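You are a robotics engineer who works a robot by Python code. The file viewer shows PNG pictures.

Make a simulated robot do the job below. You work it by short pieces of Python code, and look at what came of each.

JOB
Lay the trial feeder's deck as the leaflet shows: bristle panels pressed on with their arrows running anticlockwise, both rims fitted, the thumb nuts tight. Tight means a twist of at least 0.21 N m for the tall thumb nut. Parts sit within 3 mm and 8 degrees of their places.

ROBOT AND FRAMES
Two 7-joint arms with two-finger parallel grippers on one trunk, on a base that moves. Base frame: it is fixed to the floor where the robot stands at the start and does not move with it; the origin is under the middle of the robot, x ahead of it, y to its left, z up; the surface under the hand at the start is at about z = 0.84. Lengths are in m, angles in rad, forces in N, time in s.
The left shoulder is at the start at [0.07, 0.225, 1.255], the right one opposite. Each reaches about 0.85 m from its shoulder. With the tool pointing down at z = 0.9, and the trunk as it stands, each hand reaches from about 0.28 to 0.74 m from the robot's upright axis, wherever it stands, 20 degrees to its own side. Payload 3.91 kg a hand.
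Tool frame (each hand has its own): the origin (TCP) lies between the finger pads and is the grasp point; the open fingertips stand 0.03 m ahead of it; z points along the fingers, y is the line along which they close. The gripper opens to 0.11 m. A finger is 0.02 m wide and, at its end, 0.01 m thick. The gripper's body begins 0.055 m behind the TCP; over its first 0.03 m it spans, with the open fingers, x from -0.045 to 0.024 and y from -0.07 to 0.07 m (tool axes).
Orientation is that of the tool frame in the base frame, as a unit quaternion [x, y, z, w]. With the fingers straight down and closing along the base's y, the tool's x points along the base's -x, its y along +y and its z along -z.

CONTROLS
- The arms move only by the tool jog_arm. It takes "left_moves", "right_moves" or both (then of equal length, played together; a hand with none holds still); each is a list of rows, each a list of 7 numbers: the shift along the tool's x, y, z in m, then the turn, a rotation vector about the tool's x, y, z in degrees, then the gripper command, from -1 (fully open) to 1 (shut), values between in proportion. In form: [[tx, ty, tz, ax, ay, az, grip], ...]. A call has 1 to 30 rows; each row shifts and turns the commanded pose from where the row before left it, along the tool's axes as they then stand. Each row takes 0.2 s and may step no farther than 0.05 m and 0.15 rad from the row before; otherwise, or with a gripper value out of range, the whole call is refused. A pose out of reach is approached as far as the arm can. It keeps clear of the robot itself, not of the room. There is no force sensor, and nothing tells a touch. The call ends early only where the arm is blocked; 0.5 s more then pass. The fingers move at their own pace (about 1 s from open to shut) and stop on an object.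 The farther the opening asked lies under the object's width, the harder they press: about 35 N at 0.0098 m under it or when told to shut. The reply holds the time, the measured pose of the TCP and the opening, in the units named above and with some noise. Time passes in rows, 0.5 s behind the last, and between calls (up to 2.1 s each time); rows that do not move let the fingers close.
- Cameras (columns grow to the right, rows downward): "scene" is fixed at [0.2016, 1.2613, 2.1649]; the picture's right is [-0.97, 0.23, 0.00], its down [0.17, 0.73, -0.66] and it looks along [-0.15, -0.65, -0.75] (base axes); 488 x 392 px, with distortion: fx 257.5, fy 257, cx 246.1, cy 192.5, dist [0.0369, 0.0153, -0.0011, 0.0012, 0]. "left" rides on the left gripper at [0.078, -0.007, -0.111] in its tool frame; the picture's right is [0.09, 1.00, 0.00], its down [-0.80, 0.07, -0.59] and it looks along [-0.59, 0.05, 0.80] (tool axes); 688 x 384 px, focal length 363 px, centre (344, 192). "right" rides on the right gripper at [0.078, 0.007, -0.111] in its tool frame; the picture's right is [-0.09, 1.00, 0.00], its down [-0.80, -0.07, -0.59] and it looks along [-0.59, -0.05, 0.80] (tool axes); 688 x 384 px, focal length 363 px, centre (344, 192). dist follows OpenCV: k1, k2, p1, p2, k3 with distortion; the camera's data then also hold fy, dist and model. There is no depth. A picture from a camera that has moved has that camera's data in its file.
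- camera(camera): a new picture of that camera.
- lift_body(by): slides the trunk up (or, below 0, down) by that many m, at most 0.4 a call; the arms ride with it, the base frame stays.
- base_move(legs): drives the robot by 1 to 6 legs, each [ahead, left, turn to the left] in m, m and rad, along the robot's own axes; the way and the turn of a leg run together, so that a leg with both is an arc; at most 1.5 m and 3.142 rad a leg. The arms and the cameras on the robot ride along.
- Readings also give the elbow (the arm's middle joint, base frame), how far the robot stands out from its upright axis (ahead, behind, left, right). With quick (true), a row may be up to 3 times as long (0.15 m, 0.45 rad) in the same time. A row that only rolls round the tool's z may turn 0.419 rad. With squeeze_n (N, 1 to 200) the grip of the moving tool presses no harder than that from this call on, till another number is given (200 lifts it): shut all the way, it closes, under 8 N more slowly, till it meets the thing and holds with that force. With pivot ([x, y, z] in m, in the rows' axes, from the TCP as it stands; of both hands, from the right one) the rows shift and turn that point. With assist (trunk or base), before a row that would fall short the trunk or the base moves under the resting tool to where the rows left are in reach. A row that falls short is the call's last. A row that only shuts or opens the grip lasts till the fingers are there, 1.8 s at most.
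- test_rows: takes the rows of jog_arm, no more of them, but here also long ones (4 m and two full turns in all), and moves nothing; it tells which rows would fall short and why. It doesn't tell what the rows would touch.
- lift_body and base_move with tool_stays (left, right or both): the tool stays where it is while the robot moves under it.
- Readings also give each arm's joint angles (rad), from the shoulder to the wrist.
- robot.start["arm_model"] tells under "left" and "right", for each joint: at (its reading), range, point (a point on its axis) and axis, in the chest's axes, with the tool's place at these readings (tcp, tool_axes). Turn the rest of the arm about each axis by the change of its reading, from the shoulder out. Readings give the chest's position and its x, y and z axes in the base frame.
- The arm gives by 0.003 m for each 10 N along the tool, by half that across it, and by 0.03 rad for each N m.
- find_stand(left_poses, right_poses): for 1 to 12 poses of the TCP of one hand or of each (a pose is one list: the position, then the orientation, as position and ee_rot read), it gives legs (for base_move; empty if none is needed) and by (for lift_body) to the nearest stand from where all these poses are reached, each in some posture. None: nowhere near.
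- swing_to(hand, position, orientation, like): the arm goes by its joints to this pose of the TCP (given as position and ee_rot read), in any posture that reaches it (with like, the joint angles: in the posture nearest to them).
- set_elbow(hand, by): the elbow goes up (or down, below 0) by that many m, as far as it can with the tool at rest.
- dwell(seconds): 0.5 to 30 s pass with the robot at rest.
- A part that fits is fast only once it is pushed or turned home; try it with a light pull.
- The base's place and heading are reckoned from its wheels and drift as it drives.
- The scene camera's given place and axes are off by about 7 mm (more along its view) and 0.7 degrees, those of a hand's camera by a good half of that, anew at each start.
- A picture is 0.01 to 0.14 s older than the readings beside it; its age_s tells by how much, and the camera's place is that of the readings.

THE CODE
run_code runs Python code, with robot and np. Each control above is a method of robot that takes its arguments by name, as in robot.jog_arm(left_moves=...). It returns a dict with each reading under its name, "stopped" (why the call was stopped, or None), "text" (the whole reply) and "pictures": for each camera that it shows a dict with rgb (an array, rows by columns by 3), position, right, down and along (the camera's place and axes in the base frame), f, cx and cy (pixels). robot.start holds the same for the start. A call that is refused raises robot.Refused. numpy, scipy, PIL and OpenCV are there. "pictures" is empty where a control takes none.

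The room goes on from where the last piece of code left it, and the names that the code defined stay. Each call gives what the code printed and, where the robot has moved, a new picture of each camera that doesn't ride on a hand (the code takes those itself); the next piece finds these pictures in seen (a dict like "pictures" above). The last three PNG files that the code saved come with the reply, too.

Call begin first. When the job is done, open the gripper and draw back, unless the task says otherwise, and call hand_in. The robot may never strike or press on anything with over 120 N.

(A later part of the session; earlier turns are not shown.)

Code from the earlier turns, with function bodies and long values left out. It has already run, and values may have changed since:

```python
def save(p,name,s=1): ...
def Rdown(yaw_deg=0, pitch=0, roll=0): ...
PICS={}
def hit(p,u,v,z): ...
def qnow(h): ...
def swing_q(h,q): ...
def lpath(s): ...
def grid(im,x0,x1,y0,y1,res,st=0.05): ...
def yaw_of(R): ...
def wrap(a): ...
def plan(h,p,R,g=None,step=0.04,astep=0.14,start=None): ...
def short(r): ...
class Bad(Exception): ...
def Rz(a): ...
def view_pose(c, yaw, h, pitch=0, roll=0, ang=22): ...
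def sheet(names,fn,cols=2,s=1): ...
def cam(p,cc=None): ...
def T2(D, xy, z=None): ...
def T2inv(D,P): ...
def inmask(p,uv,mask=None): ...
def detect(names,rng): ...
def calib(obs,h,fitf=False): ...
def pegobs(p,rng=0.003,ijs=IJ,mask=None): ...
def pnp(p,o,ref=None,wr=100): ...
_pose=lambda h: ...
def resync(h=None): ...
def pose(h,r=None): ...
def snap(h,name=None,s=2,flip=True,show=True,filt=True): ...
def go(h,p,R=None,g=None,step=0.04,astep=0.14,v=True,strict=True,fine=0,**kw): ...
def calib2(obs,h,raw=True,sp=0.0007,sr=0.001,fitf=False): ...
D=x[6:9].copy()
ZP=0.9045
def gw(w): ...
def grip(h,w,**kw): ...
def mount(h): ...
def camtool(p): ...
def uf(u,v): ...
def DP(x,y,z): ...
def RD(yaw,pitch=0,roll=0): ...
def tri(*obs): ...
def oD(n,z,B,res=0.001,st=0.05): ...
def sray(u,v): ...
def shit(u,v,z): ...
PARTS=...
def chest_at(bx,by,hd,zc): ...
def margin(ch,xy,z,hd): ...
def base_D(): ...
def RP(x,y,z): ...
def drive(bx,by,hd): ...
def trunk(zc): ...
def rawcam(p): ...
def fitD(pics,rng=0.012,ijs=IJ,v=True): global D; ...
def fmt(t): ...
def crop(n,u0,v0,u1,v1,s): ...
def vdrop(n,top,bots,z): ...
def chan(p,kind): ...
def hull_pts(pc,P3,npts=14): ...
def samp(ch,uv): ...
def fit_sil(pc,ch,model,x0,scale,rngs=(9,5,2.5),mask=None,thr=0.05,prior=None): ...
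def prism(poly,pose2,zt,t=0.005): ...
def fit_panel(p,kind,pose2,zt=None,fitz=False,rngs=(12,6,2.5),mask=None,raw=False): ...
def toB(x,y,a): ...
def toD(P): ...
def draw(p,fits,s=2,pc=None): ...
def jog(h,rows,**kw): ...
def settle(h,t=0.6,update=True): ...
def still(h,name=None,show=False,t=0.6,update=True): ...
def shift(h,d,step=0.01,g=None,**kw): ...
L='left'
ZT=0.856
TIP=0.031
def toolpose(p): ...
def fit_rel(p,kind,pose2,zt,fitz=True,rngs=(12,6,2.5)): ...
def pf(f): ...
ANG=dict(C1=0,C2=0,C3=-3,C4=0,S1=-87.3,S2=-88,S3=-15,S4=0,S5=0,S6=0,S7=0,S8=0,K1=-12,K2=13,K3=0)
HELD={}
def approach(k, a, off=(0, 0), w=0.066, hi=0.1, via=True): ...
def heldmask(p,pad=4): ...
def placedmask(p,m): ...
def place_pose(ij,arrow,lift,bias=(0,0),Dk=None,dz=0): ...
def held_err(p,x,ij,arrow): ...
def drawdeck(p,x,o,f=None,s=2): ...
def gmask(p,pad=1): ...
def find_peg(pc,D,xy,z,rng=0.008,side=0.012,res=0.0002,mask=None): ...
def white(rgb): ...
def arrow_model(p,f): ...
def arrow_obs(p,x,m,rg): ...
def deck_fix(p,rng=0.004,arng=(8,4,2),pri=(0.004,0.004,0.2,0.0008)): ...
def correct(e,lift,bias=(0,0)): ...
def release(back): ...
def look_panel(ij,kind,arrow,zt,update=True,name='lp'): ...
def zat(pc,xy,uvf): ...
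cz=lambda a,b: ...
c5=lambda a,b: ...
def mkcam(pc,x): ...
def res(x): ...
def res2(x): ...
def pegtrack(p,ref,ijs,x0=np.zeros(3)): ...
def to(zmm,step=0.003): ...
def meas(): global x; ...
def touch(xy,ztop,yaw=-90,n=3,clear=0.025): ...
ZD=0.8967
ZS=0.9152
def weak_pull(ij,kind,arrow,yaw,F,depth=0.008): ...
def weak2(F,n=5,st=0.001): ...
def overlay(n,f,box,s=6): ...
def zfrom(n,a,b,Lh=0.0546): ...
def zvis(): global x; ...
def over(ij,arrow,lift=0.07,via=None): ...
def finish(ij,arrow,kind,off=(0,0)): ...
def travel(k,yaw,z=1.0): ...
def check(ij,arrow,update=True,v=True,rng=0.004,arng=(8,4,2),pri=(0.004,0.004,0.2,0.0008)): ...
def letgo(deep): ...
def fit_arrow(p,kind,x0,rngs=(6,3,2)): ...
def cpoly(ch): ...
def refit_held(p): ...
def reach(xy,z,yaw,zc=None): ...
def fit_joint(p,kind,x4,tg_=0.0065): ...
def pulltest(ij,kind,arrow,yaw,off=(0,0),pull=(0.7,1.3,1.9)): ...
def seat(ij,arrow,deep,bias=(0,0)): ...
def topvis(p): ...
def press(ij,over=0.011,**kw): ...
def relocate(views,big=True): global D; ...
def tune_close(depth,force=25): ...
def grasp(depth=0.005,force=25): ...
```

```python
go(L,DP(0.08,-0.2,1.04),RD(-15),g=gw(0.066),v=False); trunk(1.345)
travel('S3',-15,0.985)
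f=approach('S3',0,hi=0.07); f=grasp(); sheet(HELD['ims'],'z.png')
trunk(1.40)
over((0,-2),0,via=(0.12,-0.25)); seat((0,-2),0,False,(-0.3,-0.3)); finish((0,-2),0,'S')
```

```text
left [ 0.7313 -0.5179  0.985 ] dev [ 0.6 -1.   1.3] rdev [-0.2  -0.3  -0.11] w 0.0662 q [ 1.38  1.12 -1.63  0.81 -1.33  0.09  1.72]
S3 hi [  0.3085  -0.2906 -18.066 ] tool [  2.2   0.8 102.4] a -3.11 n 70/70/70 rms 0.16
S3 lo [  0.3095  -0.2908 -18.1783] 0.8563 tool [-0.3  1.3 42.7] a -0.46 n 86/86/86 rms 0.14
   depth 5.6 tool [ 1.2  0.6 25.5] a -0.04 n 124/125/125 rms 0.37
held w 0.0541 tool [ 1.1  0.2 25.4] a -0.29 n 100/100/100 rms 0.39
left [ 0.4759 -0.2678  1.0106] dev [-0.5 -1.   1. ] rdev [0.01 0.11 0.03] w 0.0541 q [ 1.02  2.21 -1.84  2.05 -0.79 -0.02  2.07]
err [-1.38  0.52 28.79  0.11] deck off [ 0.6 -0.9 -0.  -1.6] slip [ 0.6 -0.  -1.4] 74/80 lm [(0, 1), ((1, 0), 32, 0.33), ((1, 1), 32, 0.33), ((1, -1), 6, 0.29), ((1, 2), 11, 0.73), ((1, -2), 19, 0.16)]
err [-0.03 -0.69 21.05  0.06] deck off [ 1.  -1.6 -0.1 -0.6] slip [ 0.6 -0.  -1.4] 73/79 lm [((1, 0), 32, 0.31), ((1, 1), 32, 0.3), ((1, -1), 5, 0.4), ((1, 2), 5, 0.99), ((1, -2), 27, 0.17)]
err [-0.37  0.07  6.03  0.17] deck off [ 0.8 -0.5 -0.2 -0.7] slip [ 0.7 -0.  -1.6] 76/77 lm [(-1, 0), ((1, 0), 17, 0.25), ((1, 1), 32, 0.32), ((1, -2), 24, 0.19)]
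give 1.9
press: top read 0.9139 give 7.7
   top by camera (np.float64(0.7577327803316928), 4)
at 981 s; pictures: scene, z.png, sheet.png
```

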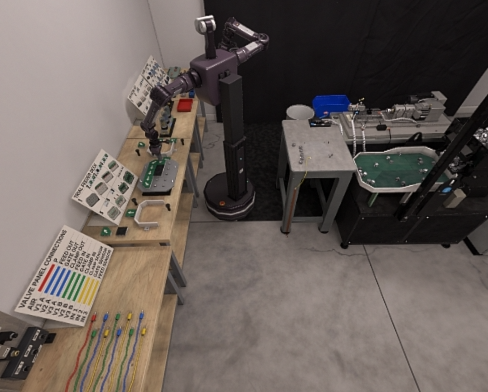

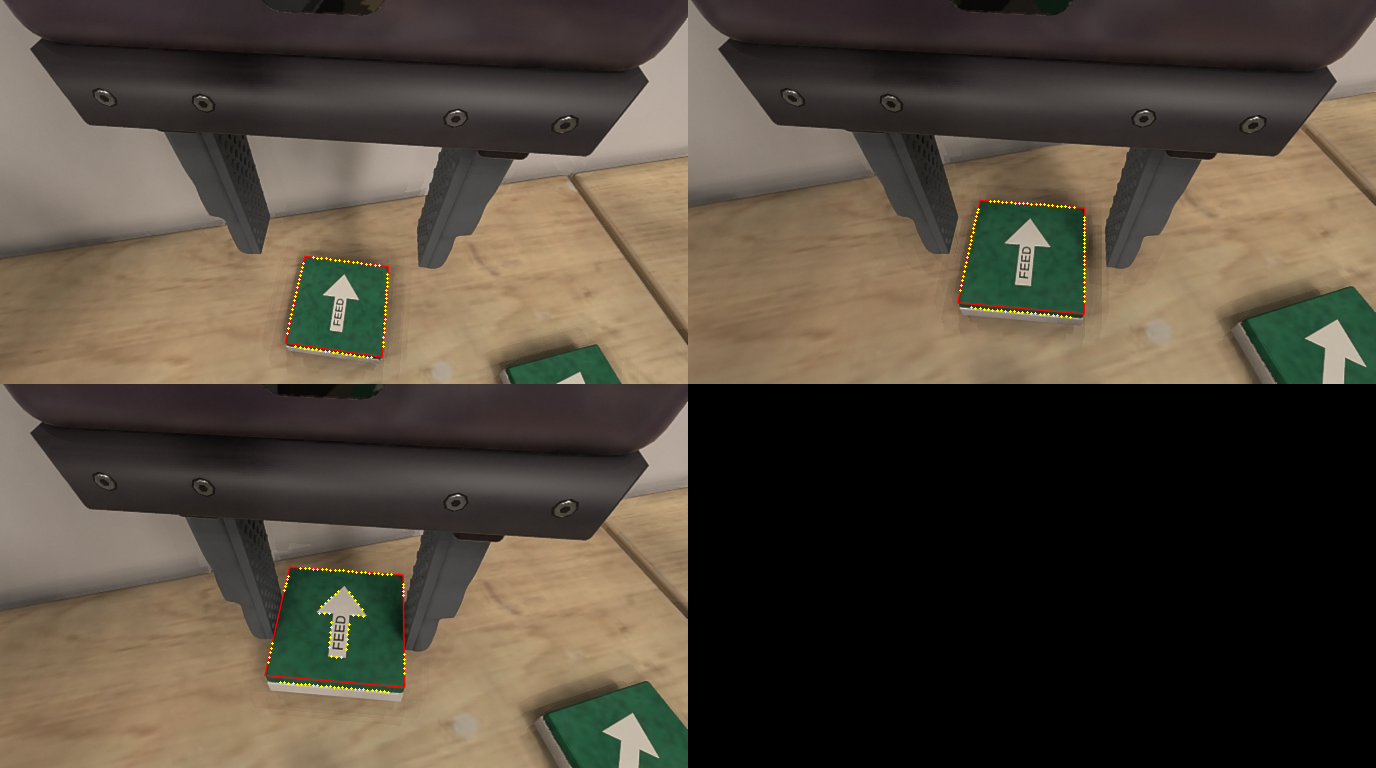

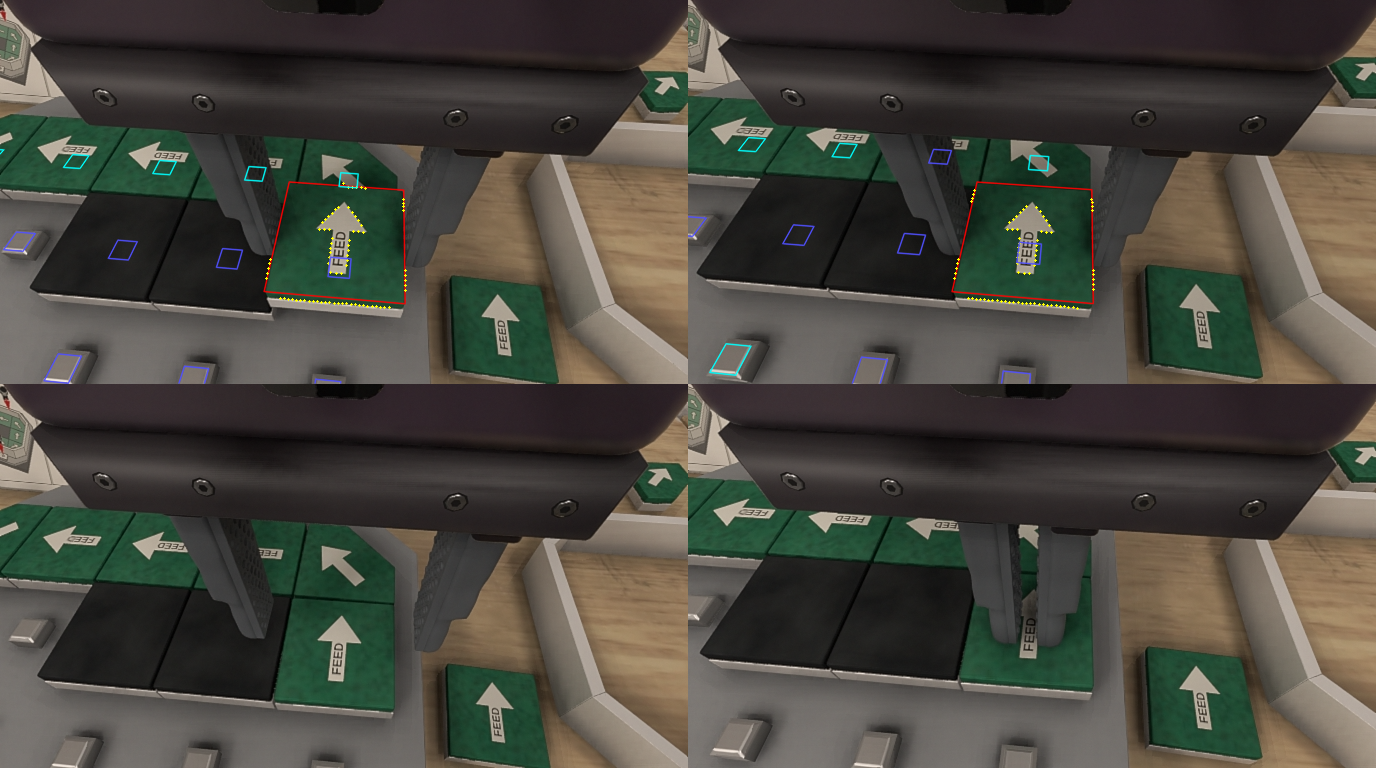

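```python
for bx,by,hd in [(-0.445,0.05,-15),(-0.445,0.05,-25),(-0.445,0.0,-25),(-0.445,0.1,-25)]:
  for zc in [1.33,1.39]:
    ch=chest_at(bx,by,hd,zc); print(bx,by,hd,zc,' '.join('%s %.2f/%.2f'%(k,margin(ch,PARTS[k],0.88,hd),margin(ch,PARTS[k],0.99,hd)) for k in ['K3','C4','S8']),'|',' '.join('%.2f/%.2f'%(margin(ch,v,0.93,hd),margin(ch,v,1.01,hd)) for v in [(0,0.056),(0,0.112),(-0.056,0.112)]))
```

```text
-0.445 0.05 -15 1.33 K3 0.48/0.21 C4 0.30/0.27 S8 0.45/0.24 | 0.36/0.32 0.35/0.29 0.34/0.28
-0.445 0.05 -15 1.39 K3 0.56/0.36 C4 -1.00/0.38 S8 0.57/0.35 | 0.41/0.35 0.42/0.33 0.41/0.32
-0.445 0.05 -25 1.33 K3 0.53/0.15 C4 0.47/0.22 S8 0.48/0.17 | 0.35/0.27 0.33/0.21 0.32/0.16
-0.445 0.05 -25 1.39 K3 0.55/0.36 C4 0.38/0.38 S8 0.58/0.35 | 0.43/0.32 0.45/0.30 0.44/0.28
-0.445 0.0 -25 1.33 K3 0.53/0.15 C4 0.37/0.23 S8 0.50/0.15 | 0.33/0.22 0.33/0.15 0.27/0.11
-0.445 0.0 -25 1.39 K3 0.52/0.37 C4 0.11/0.41 S8 0.58/0.35 | 0.44/0.30 0.47/0.28 0.42/0.23
-0.445 0.1 -25 1.33 K3 0.51/0.15 C4 0.49/0.23 S8 0.47/0.19 | 0.36/0.31 0.34/0.26 0.34/0.25
-0.445 0.1 -25 1.39 K3 0.57/0.35 C4 0.48/0.37 S8 0.59/0.35 | 0.42/0.34 0.43/0.32 0.42/0.31
at 981 s; pictures: none, as the robot has not moved
```

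```python
go(L,DP(-0.02,-0.2,1.07),RD(-100),g=gw(0.066),v=False)
drive(-0.458,0.08,-25)
print(T2inv(D,pose(L)[0]),yaw_of(pose(L)[1])-D[2])
relocate([((0.0,0.04),-60,0.21),((0,0.04),-180,0.21)])
```

```text
base [ -0.4555   0.0779 -24.8668] [0.453, 0.265, 0.549, 0.587]
[[-0.1121  0.422 ]] -84.2279739815843
[[0.12, -3.08, 0.38, -2.75], [-0.9, -3.82, 0.27, -1.75]] [6, 11]
[[0.34, 0.47, 0.08, -2.41], [-0.5, -0.37, -0.06, -1.75]] [7, 11]
D [  0.5019  -0.1622 -13.8766] base [ -0.4554   0.0839 -25.1991]
at 998 s; pictures: scene, z.png
```

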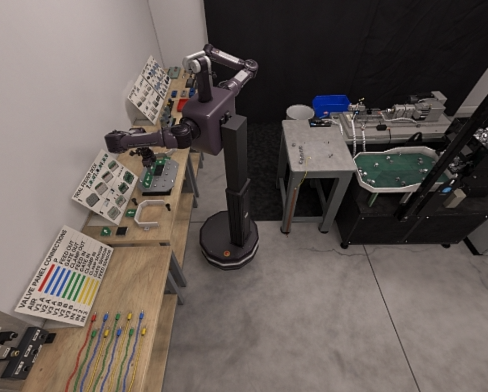

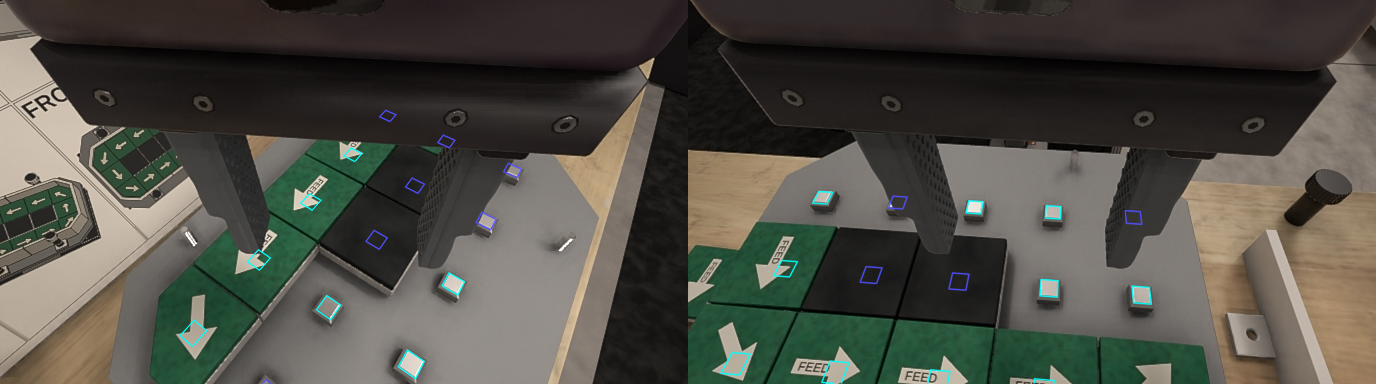

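```python
def setz(dz):
    global ZP,ZS,ZD,ZT
    ZP+=dz; ZS+=dz; ZD+=dz; ZT+=dz; print('ZP',round(ZP,4))
setz(-0.002)
def relocate(views):
    global D
    ps=[]
    for xy,yw,hh in views:
        p,R=view_pose(DP(*xy,0.91),D[2]+yw,hh); go(L,p,R,v=False); ps.append(still(L))
    for rng,arng,pri in [(0.014,(22,12,6,3),(0.02,0.02,2,0.001)),(0.004,(6,3,2),(0.01,0.01,1,0.003))]:
        xs=[deck_fix(p,rng,arng,pri) for p in ps]; X=np.array([a[0] for a in xs]); print(((X-np.r_[D,0])*[1000,1000,1,1000]).round(2).tolist(),[len(a[1]) for a in xs]); D=np.median(X,0)[:3]
    sheet([drawdeck(p,a[0],a[1],None,1) for p,a in zip(ps,xs)],'z.png'); setz(float(np.median(X[:,3]))+0.0005); print('D',D,'base',base_D())
go(L,DP(0.0,0.25,1.05),RD(-60),v=False)
go(L,DP(0.12,0.437,1.02),RD(0)); p=still(L,'al1',True)
go(L,DP(0.07,0.437,1.0),RD(0,12)); p=still(L,'al2',True)
```

```text
ZP 0.9025
left [0.7233 0.2333 1.02  ] dev [ 0.7  1.4 -0.4] rdev [ 0.    0.   -0.26] w 0.0662 q [ 1.46  1.5  -1.86  1.43 -1.17  0.04  1.95]
left [0.6747 0.2453 1.    ] dev [ 1.5 -2.2 -1.7] rdev [-0.15  0.1  -0.01] w 0.0662 q [ 1.43  1.77 -1.95  1.79 -0.86 -0.16  1.98]
at 1006 s; pictures: scene, al1.png, al2.png
```

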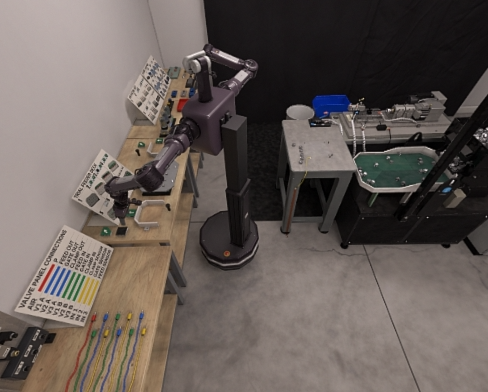

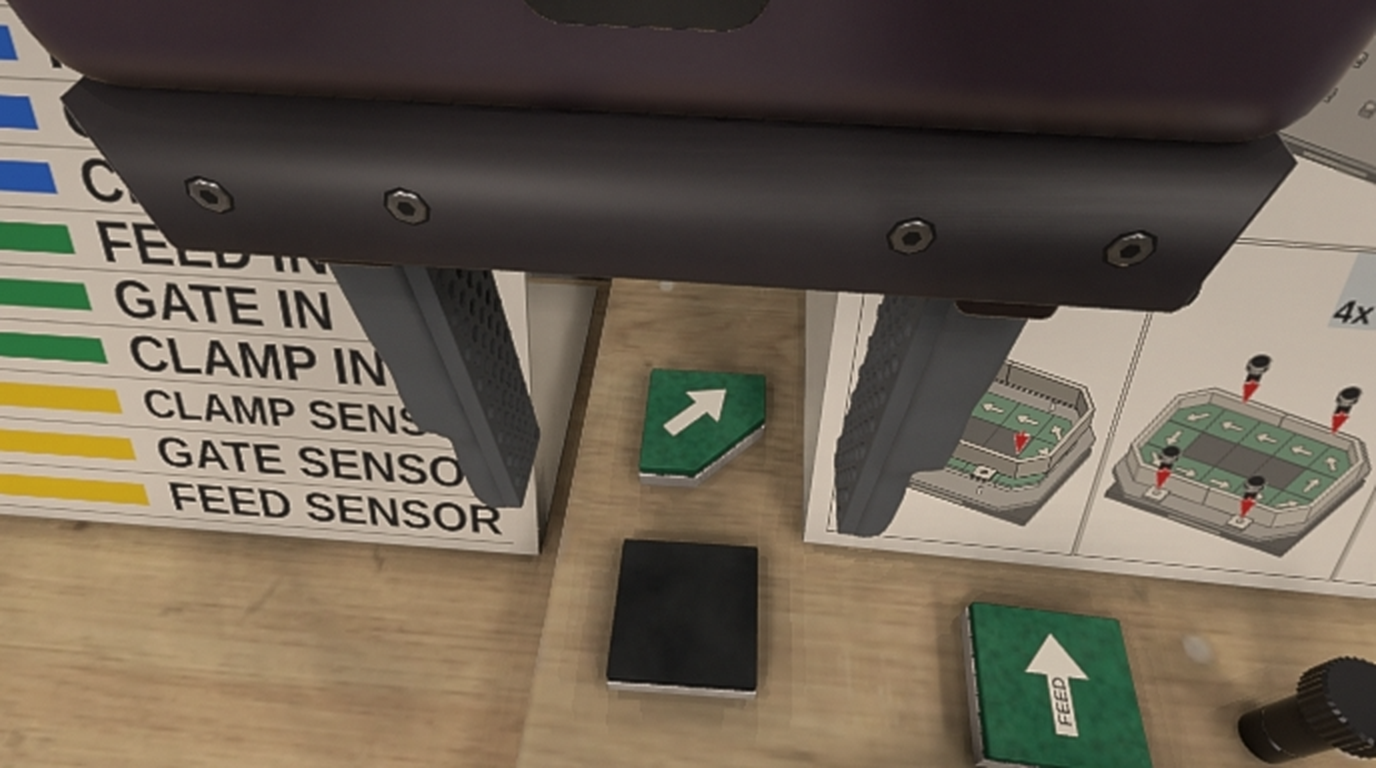

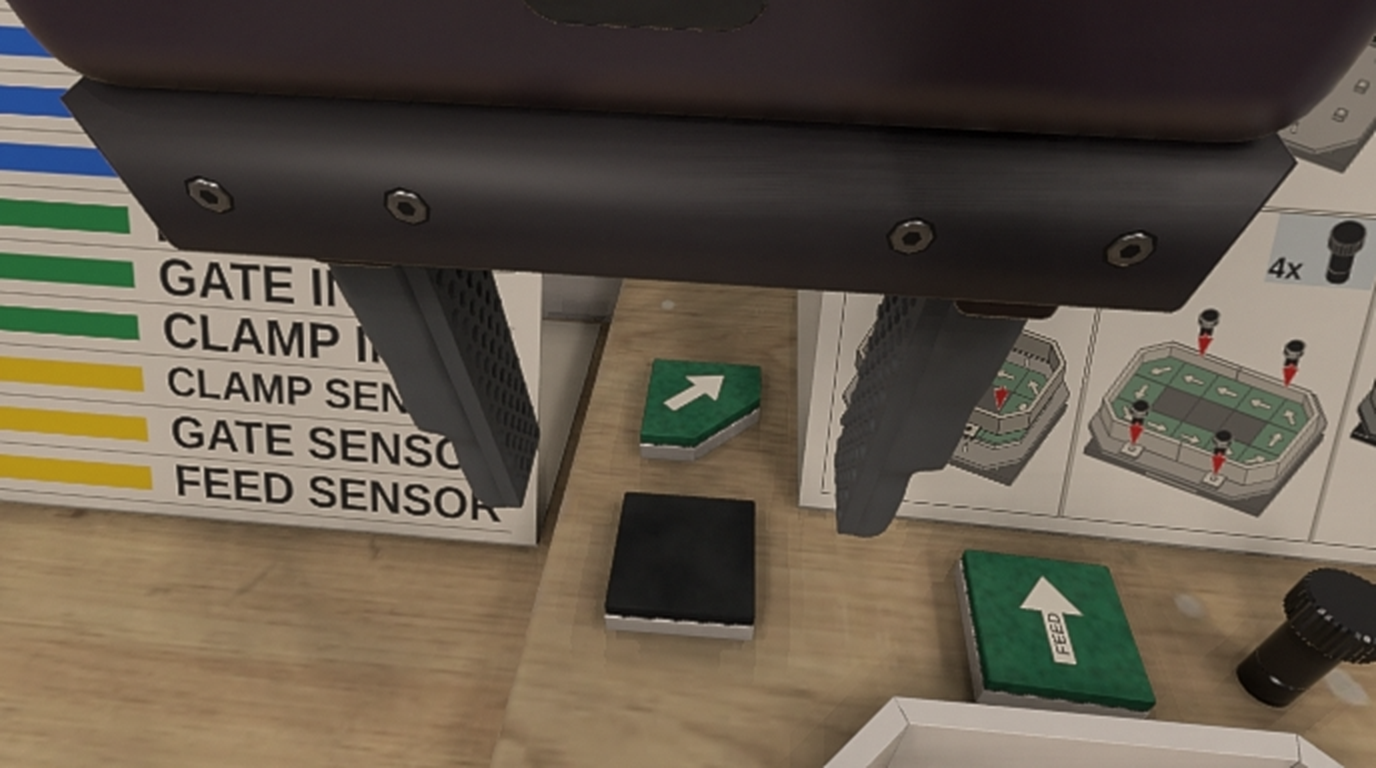

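```python
print('leaf BL',fmt(tri(('al1',805,541),('al2',800,506),('s3',556,537))),'valve BR',fmt(tri(('al1',539,555),('al2',537,545))))
print(T2inv(D,hit(cam(PICS['al1']),*uf(805/2,541/2),0.84)),T2inv(D,hit(cam(PICS['al1']),*uf(539/2,555/2),0.80)))
print('GATE',fmt(tri(('al1',117,300),('al2',162,278))),'FEED S',fmt(tri(('al1',173,484),('al2',178,467))))
for k in ['C4','S8','K3']:
    f=fit_rel(PICS['al1'],k[0],toB(*PARTS[k],ANG[k]),ZT,False,(16,8,4,2.5)); d=toD(f['x']); print(k,d,pf(f)); PARTS[k]=tuple(d[:2]); ANG[k]=d[2]
travel('K3',0,0.985)
f=approach('K3',0,hi=0.07); f=grasp(); sheet(HELD['ims'],'z.png')
over((0,1),180,via=(0.04,0.3)); seat((0,1),180,False,(-0.3,0.3)); finish((0,1),180,'K')
```

```text
leaf BL (array([162.9, 394.9, 861.8]), [4.5, 0.5, 4.1]) valve BR (array([183.6, 516.3, 790.8]), [0.1, 0.1])
[[0.1782 0.3915]] [[0.1797 0.5141]]
GATE (array([242.6, 699.1, 896.1]), [0.2, 0.2]) FEED S (array([196.7, 699.2, 813.3]), [0.6, 0.6])
C4 [0.2285 0.4382 0.3584] tool [-108.1    0.1  165.6] a 0.53 n 34/37/37 rms 0.42
S8 [ 0.123   0.3031 -2.7692] tool [  -2.9 -135.3  165.4] a -2.60 n 45/48/61 rms 0.34
K3 [0.1398 0.4394 0.6695] tool [-19.3   1.  165.5] a 0.84 n 52/53/53 rms 0.47
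left [0.7431 0.2309 0.985 ] dev [ 4.4 -1.4 -0.2] rdev [ 0.11 -0.01  0.1 ] w 0.0662 q [ 1.46  1.37 -1.99  1.27 -1.05  0.12  1.96]
K3 hi [0.1388 0.4389 0.7856] tool [  2.9   0.3 101.8] a 0.04 n 38/70/70 rms 0.69
Traceback (most recent call last):
  File "code89", line 8, in <module>
    f=approach('K3',0,hi=0.07); f=grasp(); sheet(HELD['ims'],'z.png')
  File "code40", line 24, in approach
    if f['inl']<0.6*f['n'] or f['n']<15: save(ims[0],'z.png',2); raise Bad('poor fit')
                                                                 ^^^^^^^^^^^^^^^^^^^^^
Bad: poor fit
at 1010 s; pictures: scene, z.png
```

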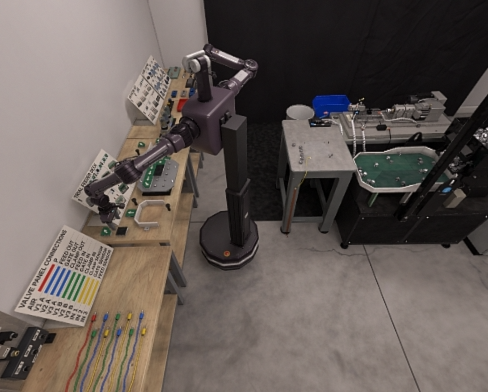

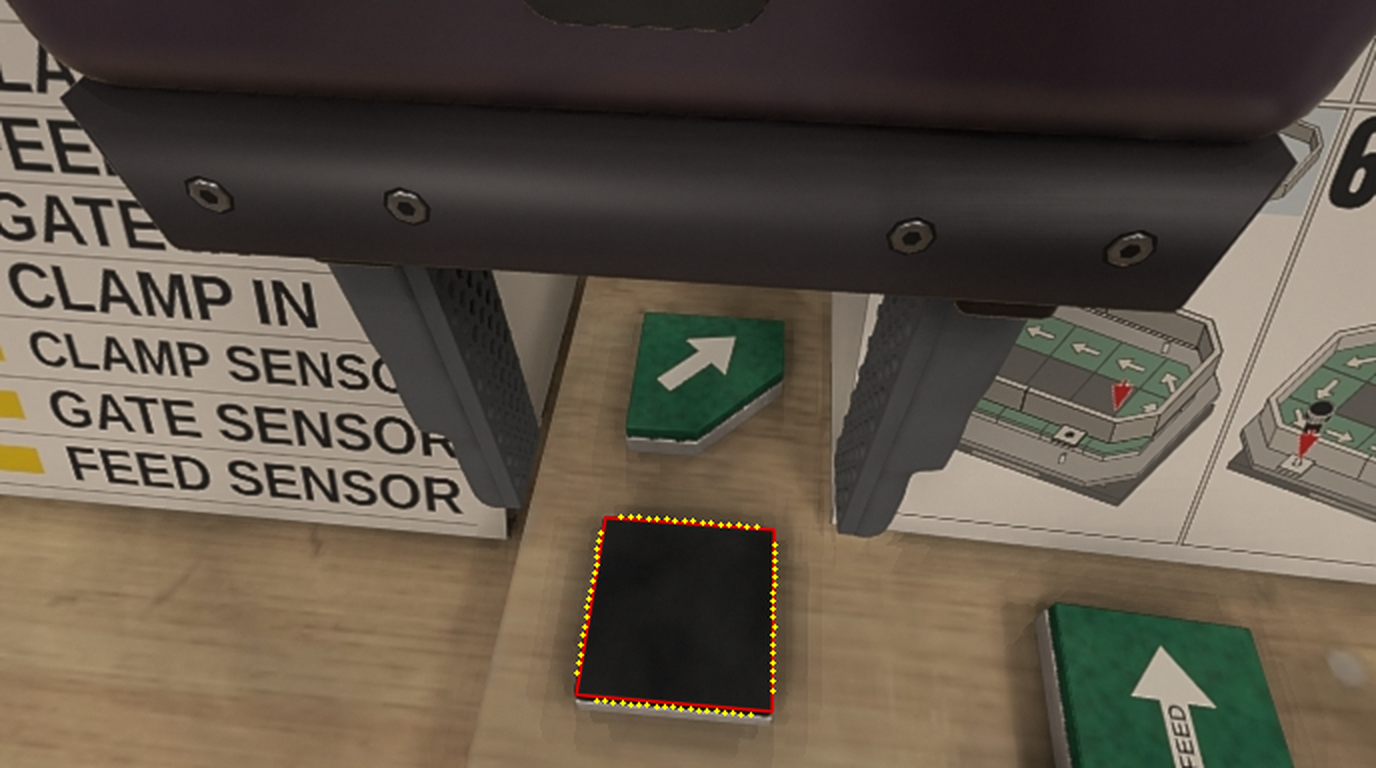

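```python
def approach(k,a,off=(0,0),w=0.066,hi=0.07):
    kind=k[0]; P=toB(*PARTS[k],ANG[k])
    def tgt(P,z): return T2(P,off,z)[0],Rdown(P[2]-a)
    pp,R=tgt(P,ZT+TIP+hi); go(L,pp,R,g=gw(w),v=False)
    p=still(L,'ap0'); f=fit_rel(p,kind,P,ZT,True,(16,8,4,2.5)); print(k,'hi',toD(f['x'][:3]),round(f['x'][3],4),pf(f)); ims=[draw(p,[f],1)]
    if f['inl']<0.6*f['n'] or f['n']<15 or abs(f['x'][3]-ZT)>0.007: save(ims[0],'z.png',2); raise Bad('poor fit')
    P=f['x'][:3]; zt=f['x'][3]
    pp,R=tgt(P,zt+TIP+0.012); go(L,pp,R,step=0.02,v=False)
    p=still(L,'ap1'); f=fit_rel(p,kind,P,zt); print(k,'lo',toD(f['x'][:3]),round(f['x'][3],4),pf(f)); ims.append(draw(p,[f],1))
    HELD.update(k=k,kind=kind,a=a,off=off,P=f['x'],ims=ims,f=f); return f
def grasp(depth=0.005,force=25):
    P=HELD['P']; a=HELD['a']; zt=P[3]
    if abs(P[3]-ZT)>0.006: raise Bad('height?')
    R=Rdown(P[2]-a); pp=T2(P,HELD['off'],zt+TIP-depth)[0]
    go(L,np.r_[pp[:2],pose(L)[0][2]-0.004],R,v=False); go(L,pp,R,step=0.008,v=False)
    return tune_close(depth,force)
f=approach('K3',0,hi=0.07); f=grasp(); sheet(HELD['ims'],'z.png')
over((0,1),180,via=(0.04,0.3)); seat((0,1),180,False,(-0.3,0.3)); finish((0,1),180,'K')
```

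```text
K3 hi [0.1369 0.4397 0.8015] 0.8561 tool [ 2.7 -0.5 98. ] a 0.03 n 72/72/72 rms 0.14
K3 lo [0.1376 0.4409 0.658 ] 0.8566 tool [ 0.3 -0.6 42.2] a -0.47 n 87/87/87 rms 0.11
   depth 5.4 tool [-0.6 -2.7 25.7] a -0.07 n 91/91/91 rms 0.21
held w 0.0542 tool [-0.5  0.  25.8] a -0.32 n 68/68/68 rms 0.14
left [ 0.5158 -0.1079  1.009 ] dev [-1.2  2.4  3.6] rdev [-0.35 -0.07 -0.11] w 0.0542 q [ 1.56  0.72 -1.98  1.86 -1.16 -0.13 -0.02]
large deviation [-1.2  2.   3.9]
err [ 1.79  0.53 26.32 -0.08] deck off [-1.7 -1.   0.2  1.4] slip [ 0.2  0.  -0.2] 63/63 lm [(0, 2), (-1, -1), (-1, -2), ((1, 0), 25, 0.35), ((1, 1), 17, 0.44), ((1, -1), 30, 0.35), ((1, 2), 14, 0.74), ((0, -2), 24, 0.61)]
err [ 0.   -0.16 21.31 -0.08] deck off [-1.2  0.9 -0.   0.4] slip [ 0.1  0.  -0.1] 63/63 lm [(0, 2), (-1, -1), (-1, -2), ((1, 0), 22, 0.37), ((1, 1), 16, 0.49), ((1, -1), 30, 0.35), ((1, 2), 12, 0.81), ((0, -2), 22, 0.61)]
err [ 0.64  0.06  6.68 -0.09] deck off [-0.4  0.1  0.1  0.5] slip [ 0.5  0.4 -0.9] 58/67 lm [(0, 2), (-1, 1), (-1, -1), (-1, -2), ((1, 0), 27, 0.35), ((1, 1), 18, 0.47), ((1, -1), 25, 0.18), ((1, 2), 16, 0.55), ((0, -2), 7, 0.63)]
give 2.7
press: top read 0.9142 give 10.0
   top by camera (np.float64(1.5642063161335684), 10)
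at 1045 s; pictures: scene, z.png, sheet.png
```

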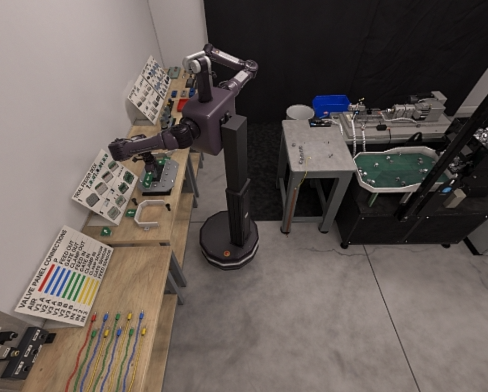

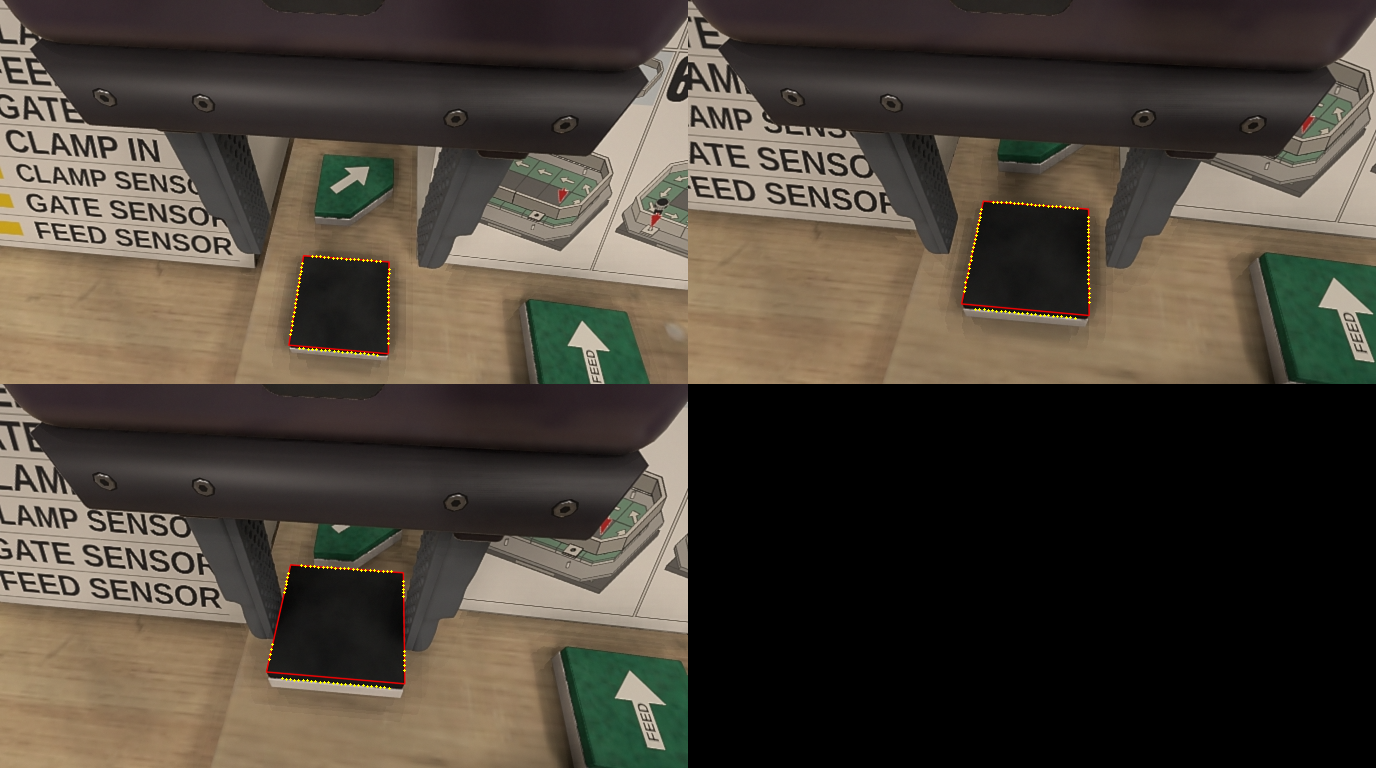

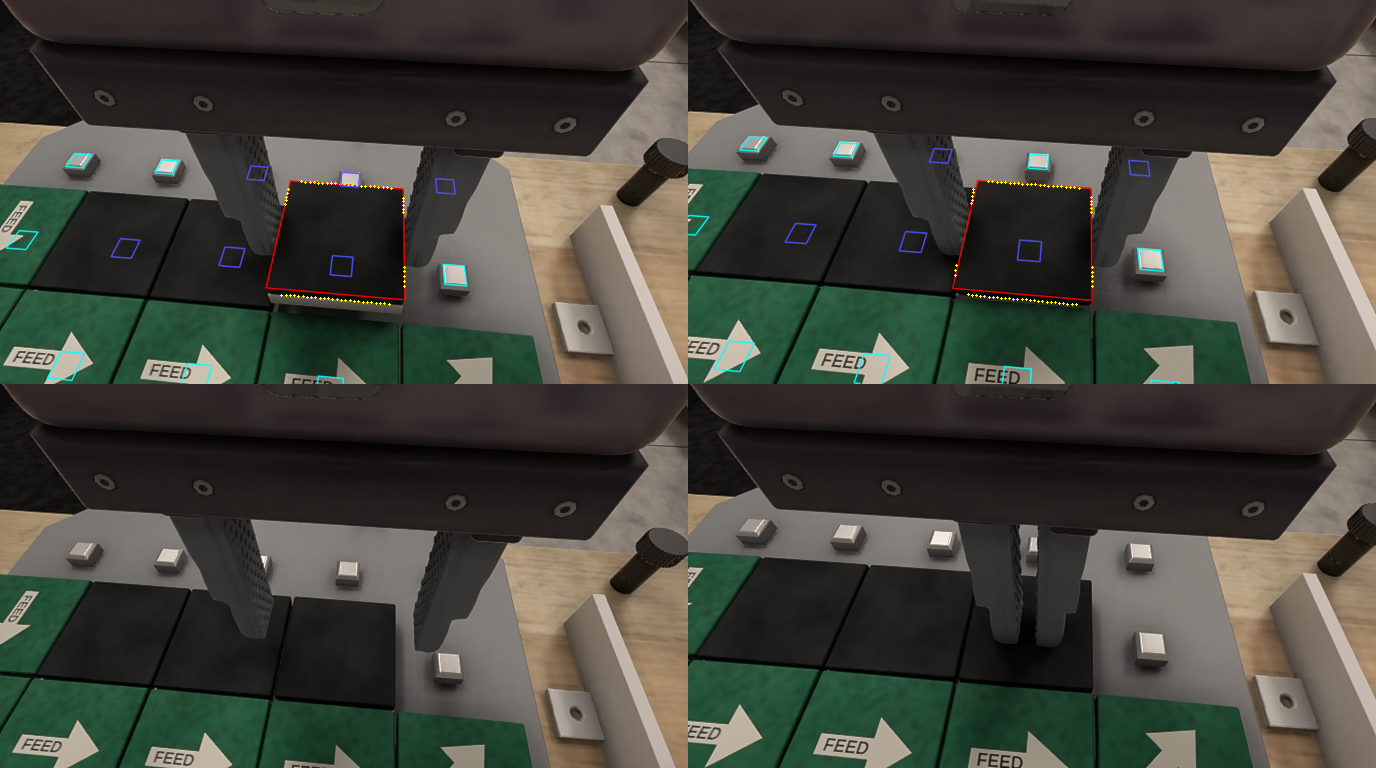

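```python
setz(0.001)
go(L,DP(0.03,0.2,1.01),RD(-90),g=gw(0.066),v=False)
travel('S8',-3,0.99)
f=approach('S8',0,hi=0.07); f=grasp(); sheet(HELD['ims'],'z.png')
over((0,2),180,via=(0.06,0.25)); seat((0,2),180,False,(-0.4,0.3)); finish((0,2),180,'S')
```

```text
ZP 0.9035
left [0.694  0.1026 0.99  ] dev [ 0.2  1.7 -0.3] rdev [0.02 0.11 0.08] w 0.0662 q [ 1.33  1.27 -1.75  1.53 -1.15 -0.06  2.22]
S8 hi [ 0.124   0.3037 -2.7746] 0.8571 tool [ 1.4  0.5 97.8] a -0.31 n 72/72/72 rms 0.19
S8 lo [ 0.1231  0.304  -2.7171] 0.8568 tool [ 2.1  0.9 43.3] a -0.15 n 87/87/87 rms 0.24
   depth 5.6 tool [ 0.5 -1.4 25.5] a -0.18 n 124/125/125 rms 0.36
held w 0.0539 tool [ 0.1  0.1 26.6] a -0.65 n 99/100/100 rms 0.42
left [ 0.5287 -0.0533  1.0108] dev [-2.4  1.  -1.3] rdev [ 0.32 -0.27 -0.1 ] w 0.0539 q [ 1.5   0.92 -1.94  1.95 -1.19 -0.19 -0.12]
err [ 1.31  0.74 29.71  0.02] deck off [-0.4 -0.5  0.1 -1.5] slip [ 0.5  0.  -0.9] 91/100 lm [(-1, 0), (-1, -1), ((1, 0), 30, 0.27), ((1, 1), 20, 0.37), ((1, 2), 17, 0.36)]
err [ 0.19  0.25 21.28 -0.01] deck off [-0.2 -0.8  0.  -1. ] slip [ 0.5  0.  -1. ] 94/100 lm [(-1, 0), (-1, -1), ((1, 0), 30, 0.29), ((1, 1), 21, 0.37), ((1, 2), 17, 0.32)]
err [0.41 0.53 6.04 0.03] deck off [-0.6 -0.3  0.  -0.3] slip [ 0.8  0.1 -1.5] 85/100 lm [(-1, 2), (-1, 0), (-1, -1), ((1, 0), 25, 0.22), ((1, 1), 27, 0.43), ((1, 2), 23, 0.34)]
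give 2.8
press: top read 0.9146 give 9.4
   top by camera (np.float64(2.0005215644703047), 6)
at 1083 s; pictures: scene, z.png, sheet.png
```

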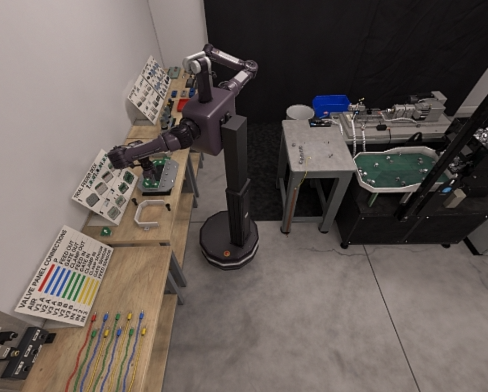

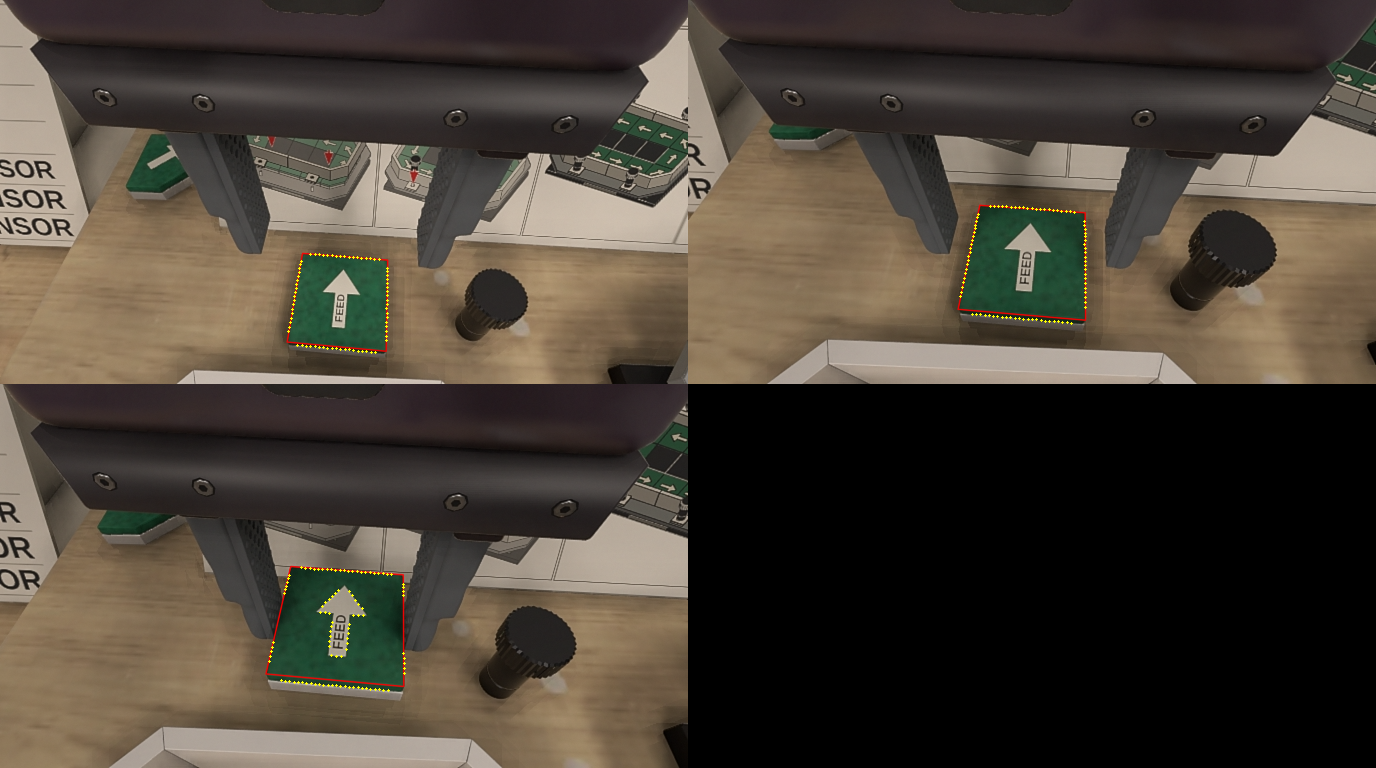

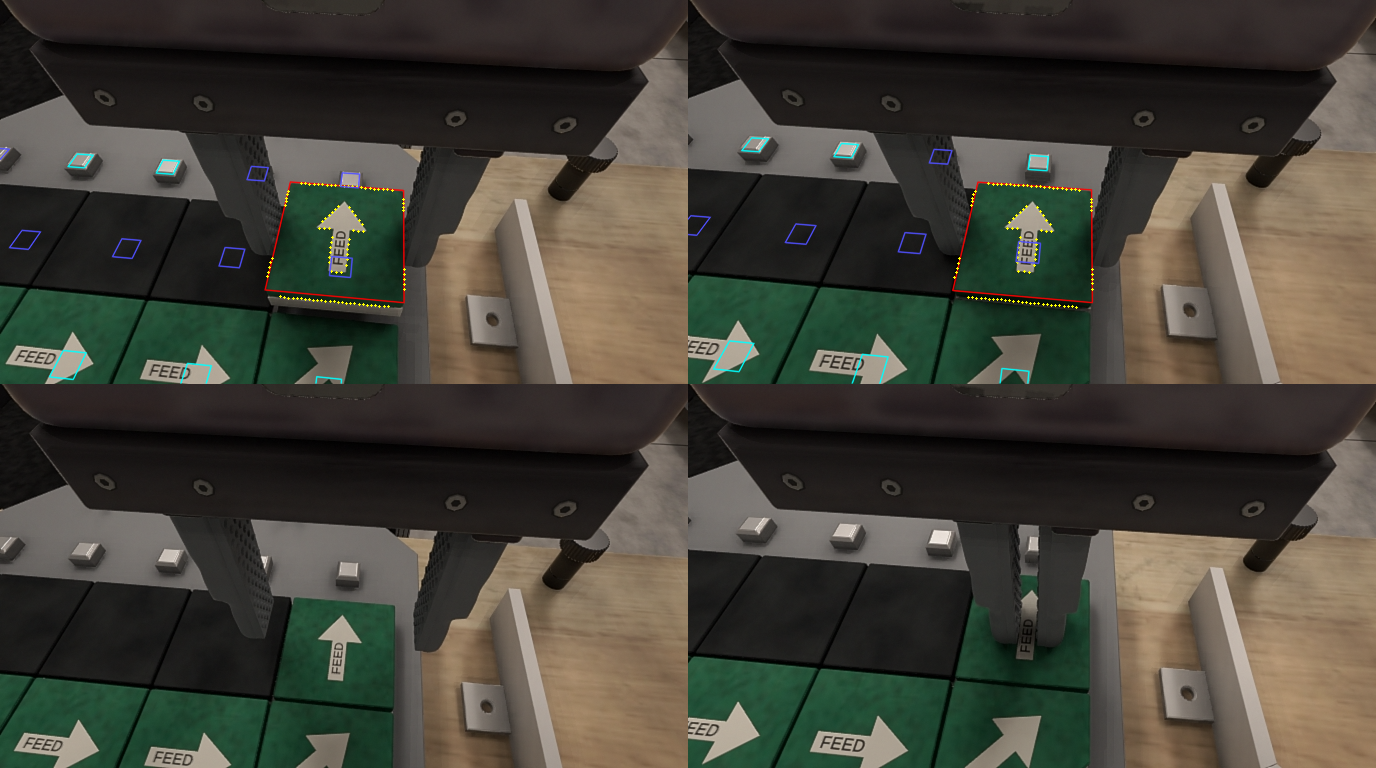

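```python
grip(L,0.11)
p,R=view_pose(DP(0.0,0.07,0.905),D[2]-45,0.085,48,0,18); print(T2inv(D,p),p)
go(L,DP(0,0.13,1.02),RD(-100),v=False)
rows=plan(L,p+[0,0,0.03],R); t=robot.test_rows(left_moves=rows+plan(L,p,R,start=(p+[0,0,0.03],R,0)))['text']; print(t)
if t.startswith('every'):
    go(L,p+[0,0,0.03],R); go(L,p,R,step=0.015); p=still(L,'side2',True)
    save(crop('side2',150,230,650,384,3),'z.png')
```

```text
[[-0.0398  0.1098]] [ 0.4897 -0.0461  0.9737]
every row is in reach
left [ 0.4897 -0.0461  1.0037] dev [1.5 0.4 0.7] rdev [-0.25 -0.11  0.06] w 0.11 q [ 0.79  1.36 -1.95  2.26  0.49 -0.59  1.03]
left [ 0.4897 -0.0461  0.9737] dev [ 1.8  1.  -0.5] rdev [-0.34 -0.06  0.02] w 0.11 q [ 0.81  1.28 -2.03  2.17  0.56 -0.56  1.03]
at 1093 s; pictures: scene, side2.png, z.png
```

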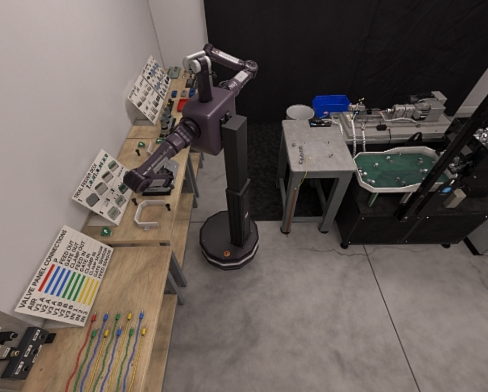

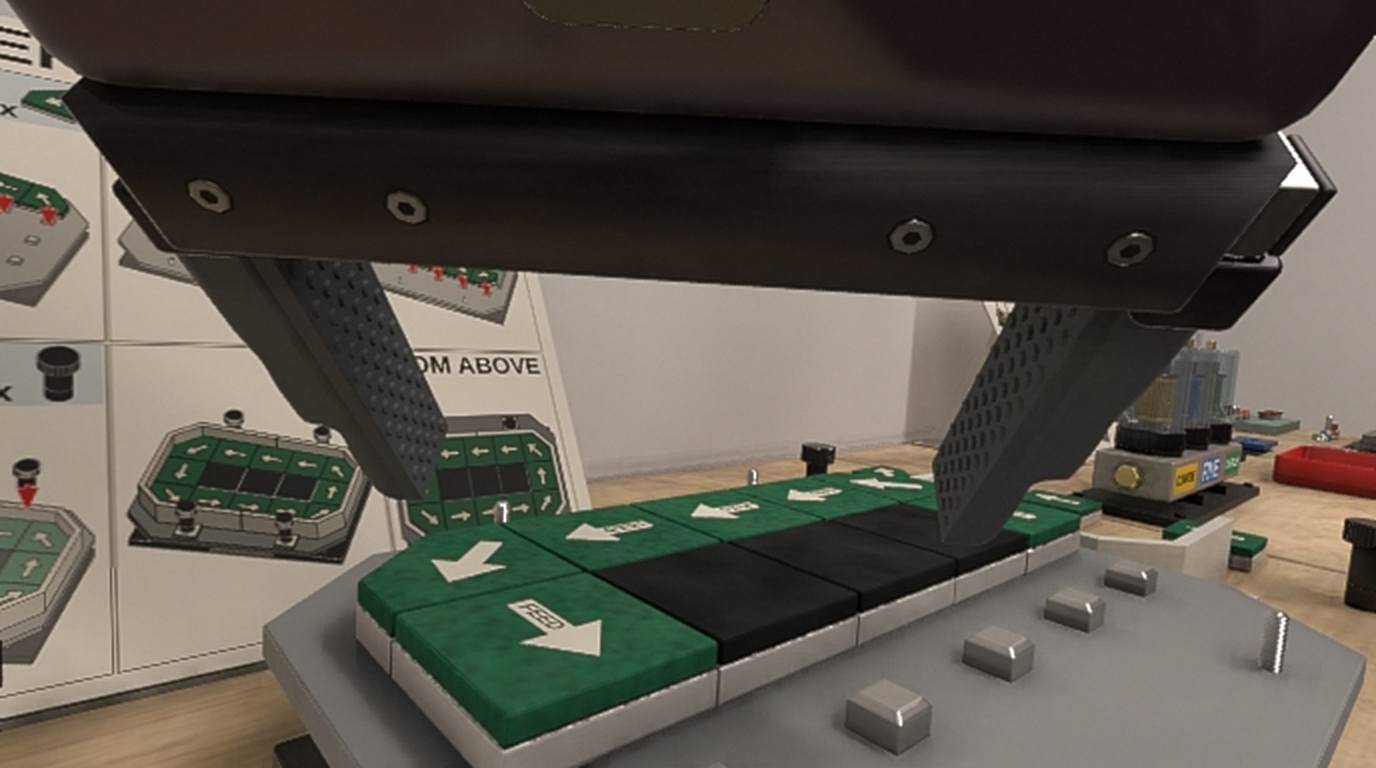

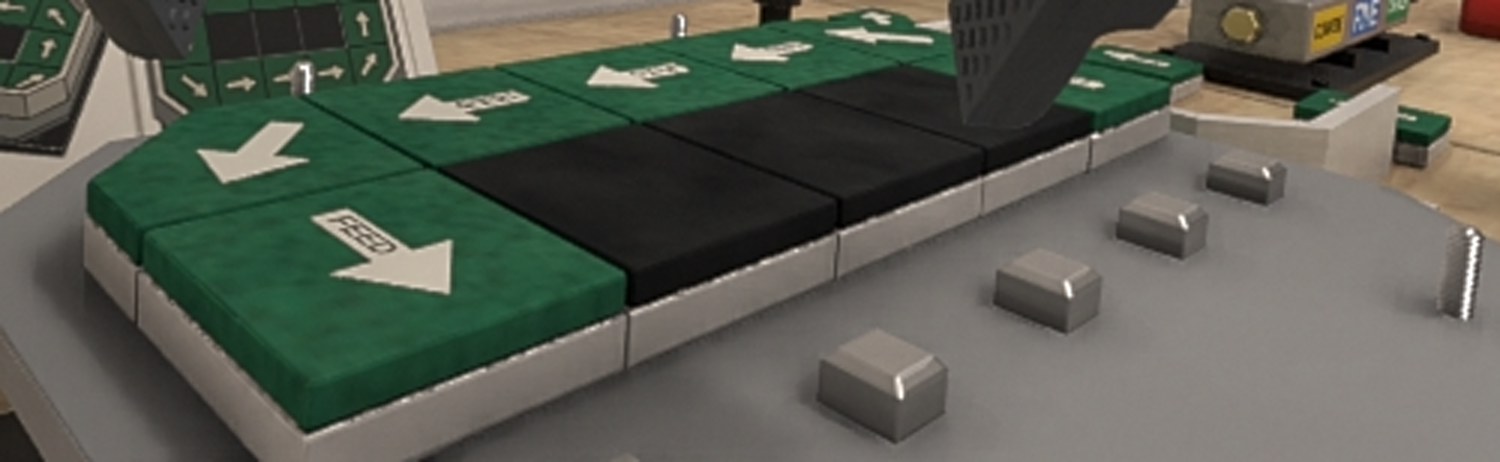

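```python
pc=cam(PICS['al2'])
def onleaf(pc,u,v):
    zs=np.linspace(0.84,1.12,281); P=np.array([np.r_[T2inv(D,hit(pc,*uf(u/2,v/2),z))[0],z] for z in zs]); return P[np.abs(P[:,0]-(0.2328+(zs-0.9612)*0.47)).argmin()]
print('plate',T2inv(D,hit(pc,*uf(797/2,292/2),0.84)),'edge',onleaf(pc,822,292),onleaf(pc,800,506))
p0,R0=pose(L); go(L,p0+[0,0,0.05],R0,v=False); go(L,DP(0.02,0.25,1.05),RD(-90),g=gw(0.066))
go(L,DP(0.12,0.452,1.05),RD(-90)); go(L,DP(0.19,0.452,1.04),RD(-90)); p=still(L,'al3',True)
```

```text
plate [[0.3496 0.3882]] edge [0.2181 0.3926 0.928 ] [0.1772 0.3925 0.844 ]
left [0.5813 0.0757 1.05  ] dev [ 1.1 -1.5  0.3] rdev [ 0.18  0.14 -0.25] w 0.0657 q [ 1.26  1.41 -1.54  2.04 -1.35 -0.17  1.05]
left [0.7268 0.2479 1.05  ] dev [2.8 0.  0.5] rdev [ 0.02  0.16 -0.09] w 0.0657 q [ 1.2   1.55 -1.48  1.43 -1.3   0.03  0.32]
left [0.7948 0.2311 1.04  ] dev [ 1.2 -3.1  1. ] rdev [ 0.25  0.05 -0.18] w 0.0657 q [ 1.24  1.28 -1.46  1.   -1.35  0.03  0.15]
at 1100 s; pictures: scene, al3.png
```

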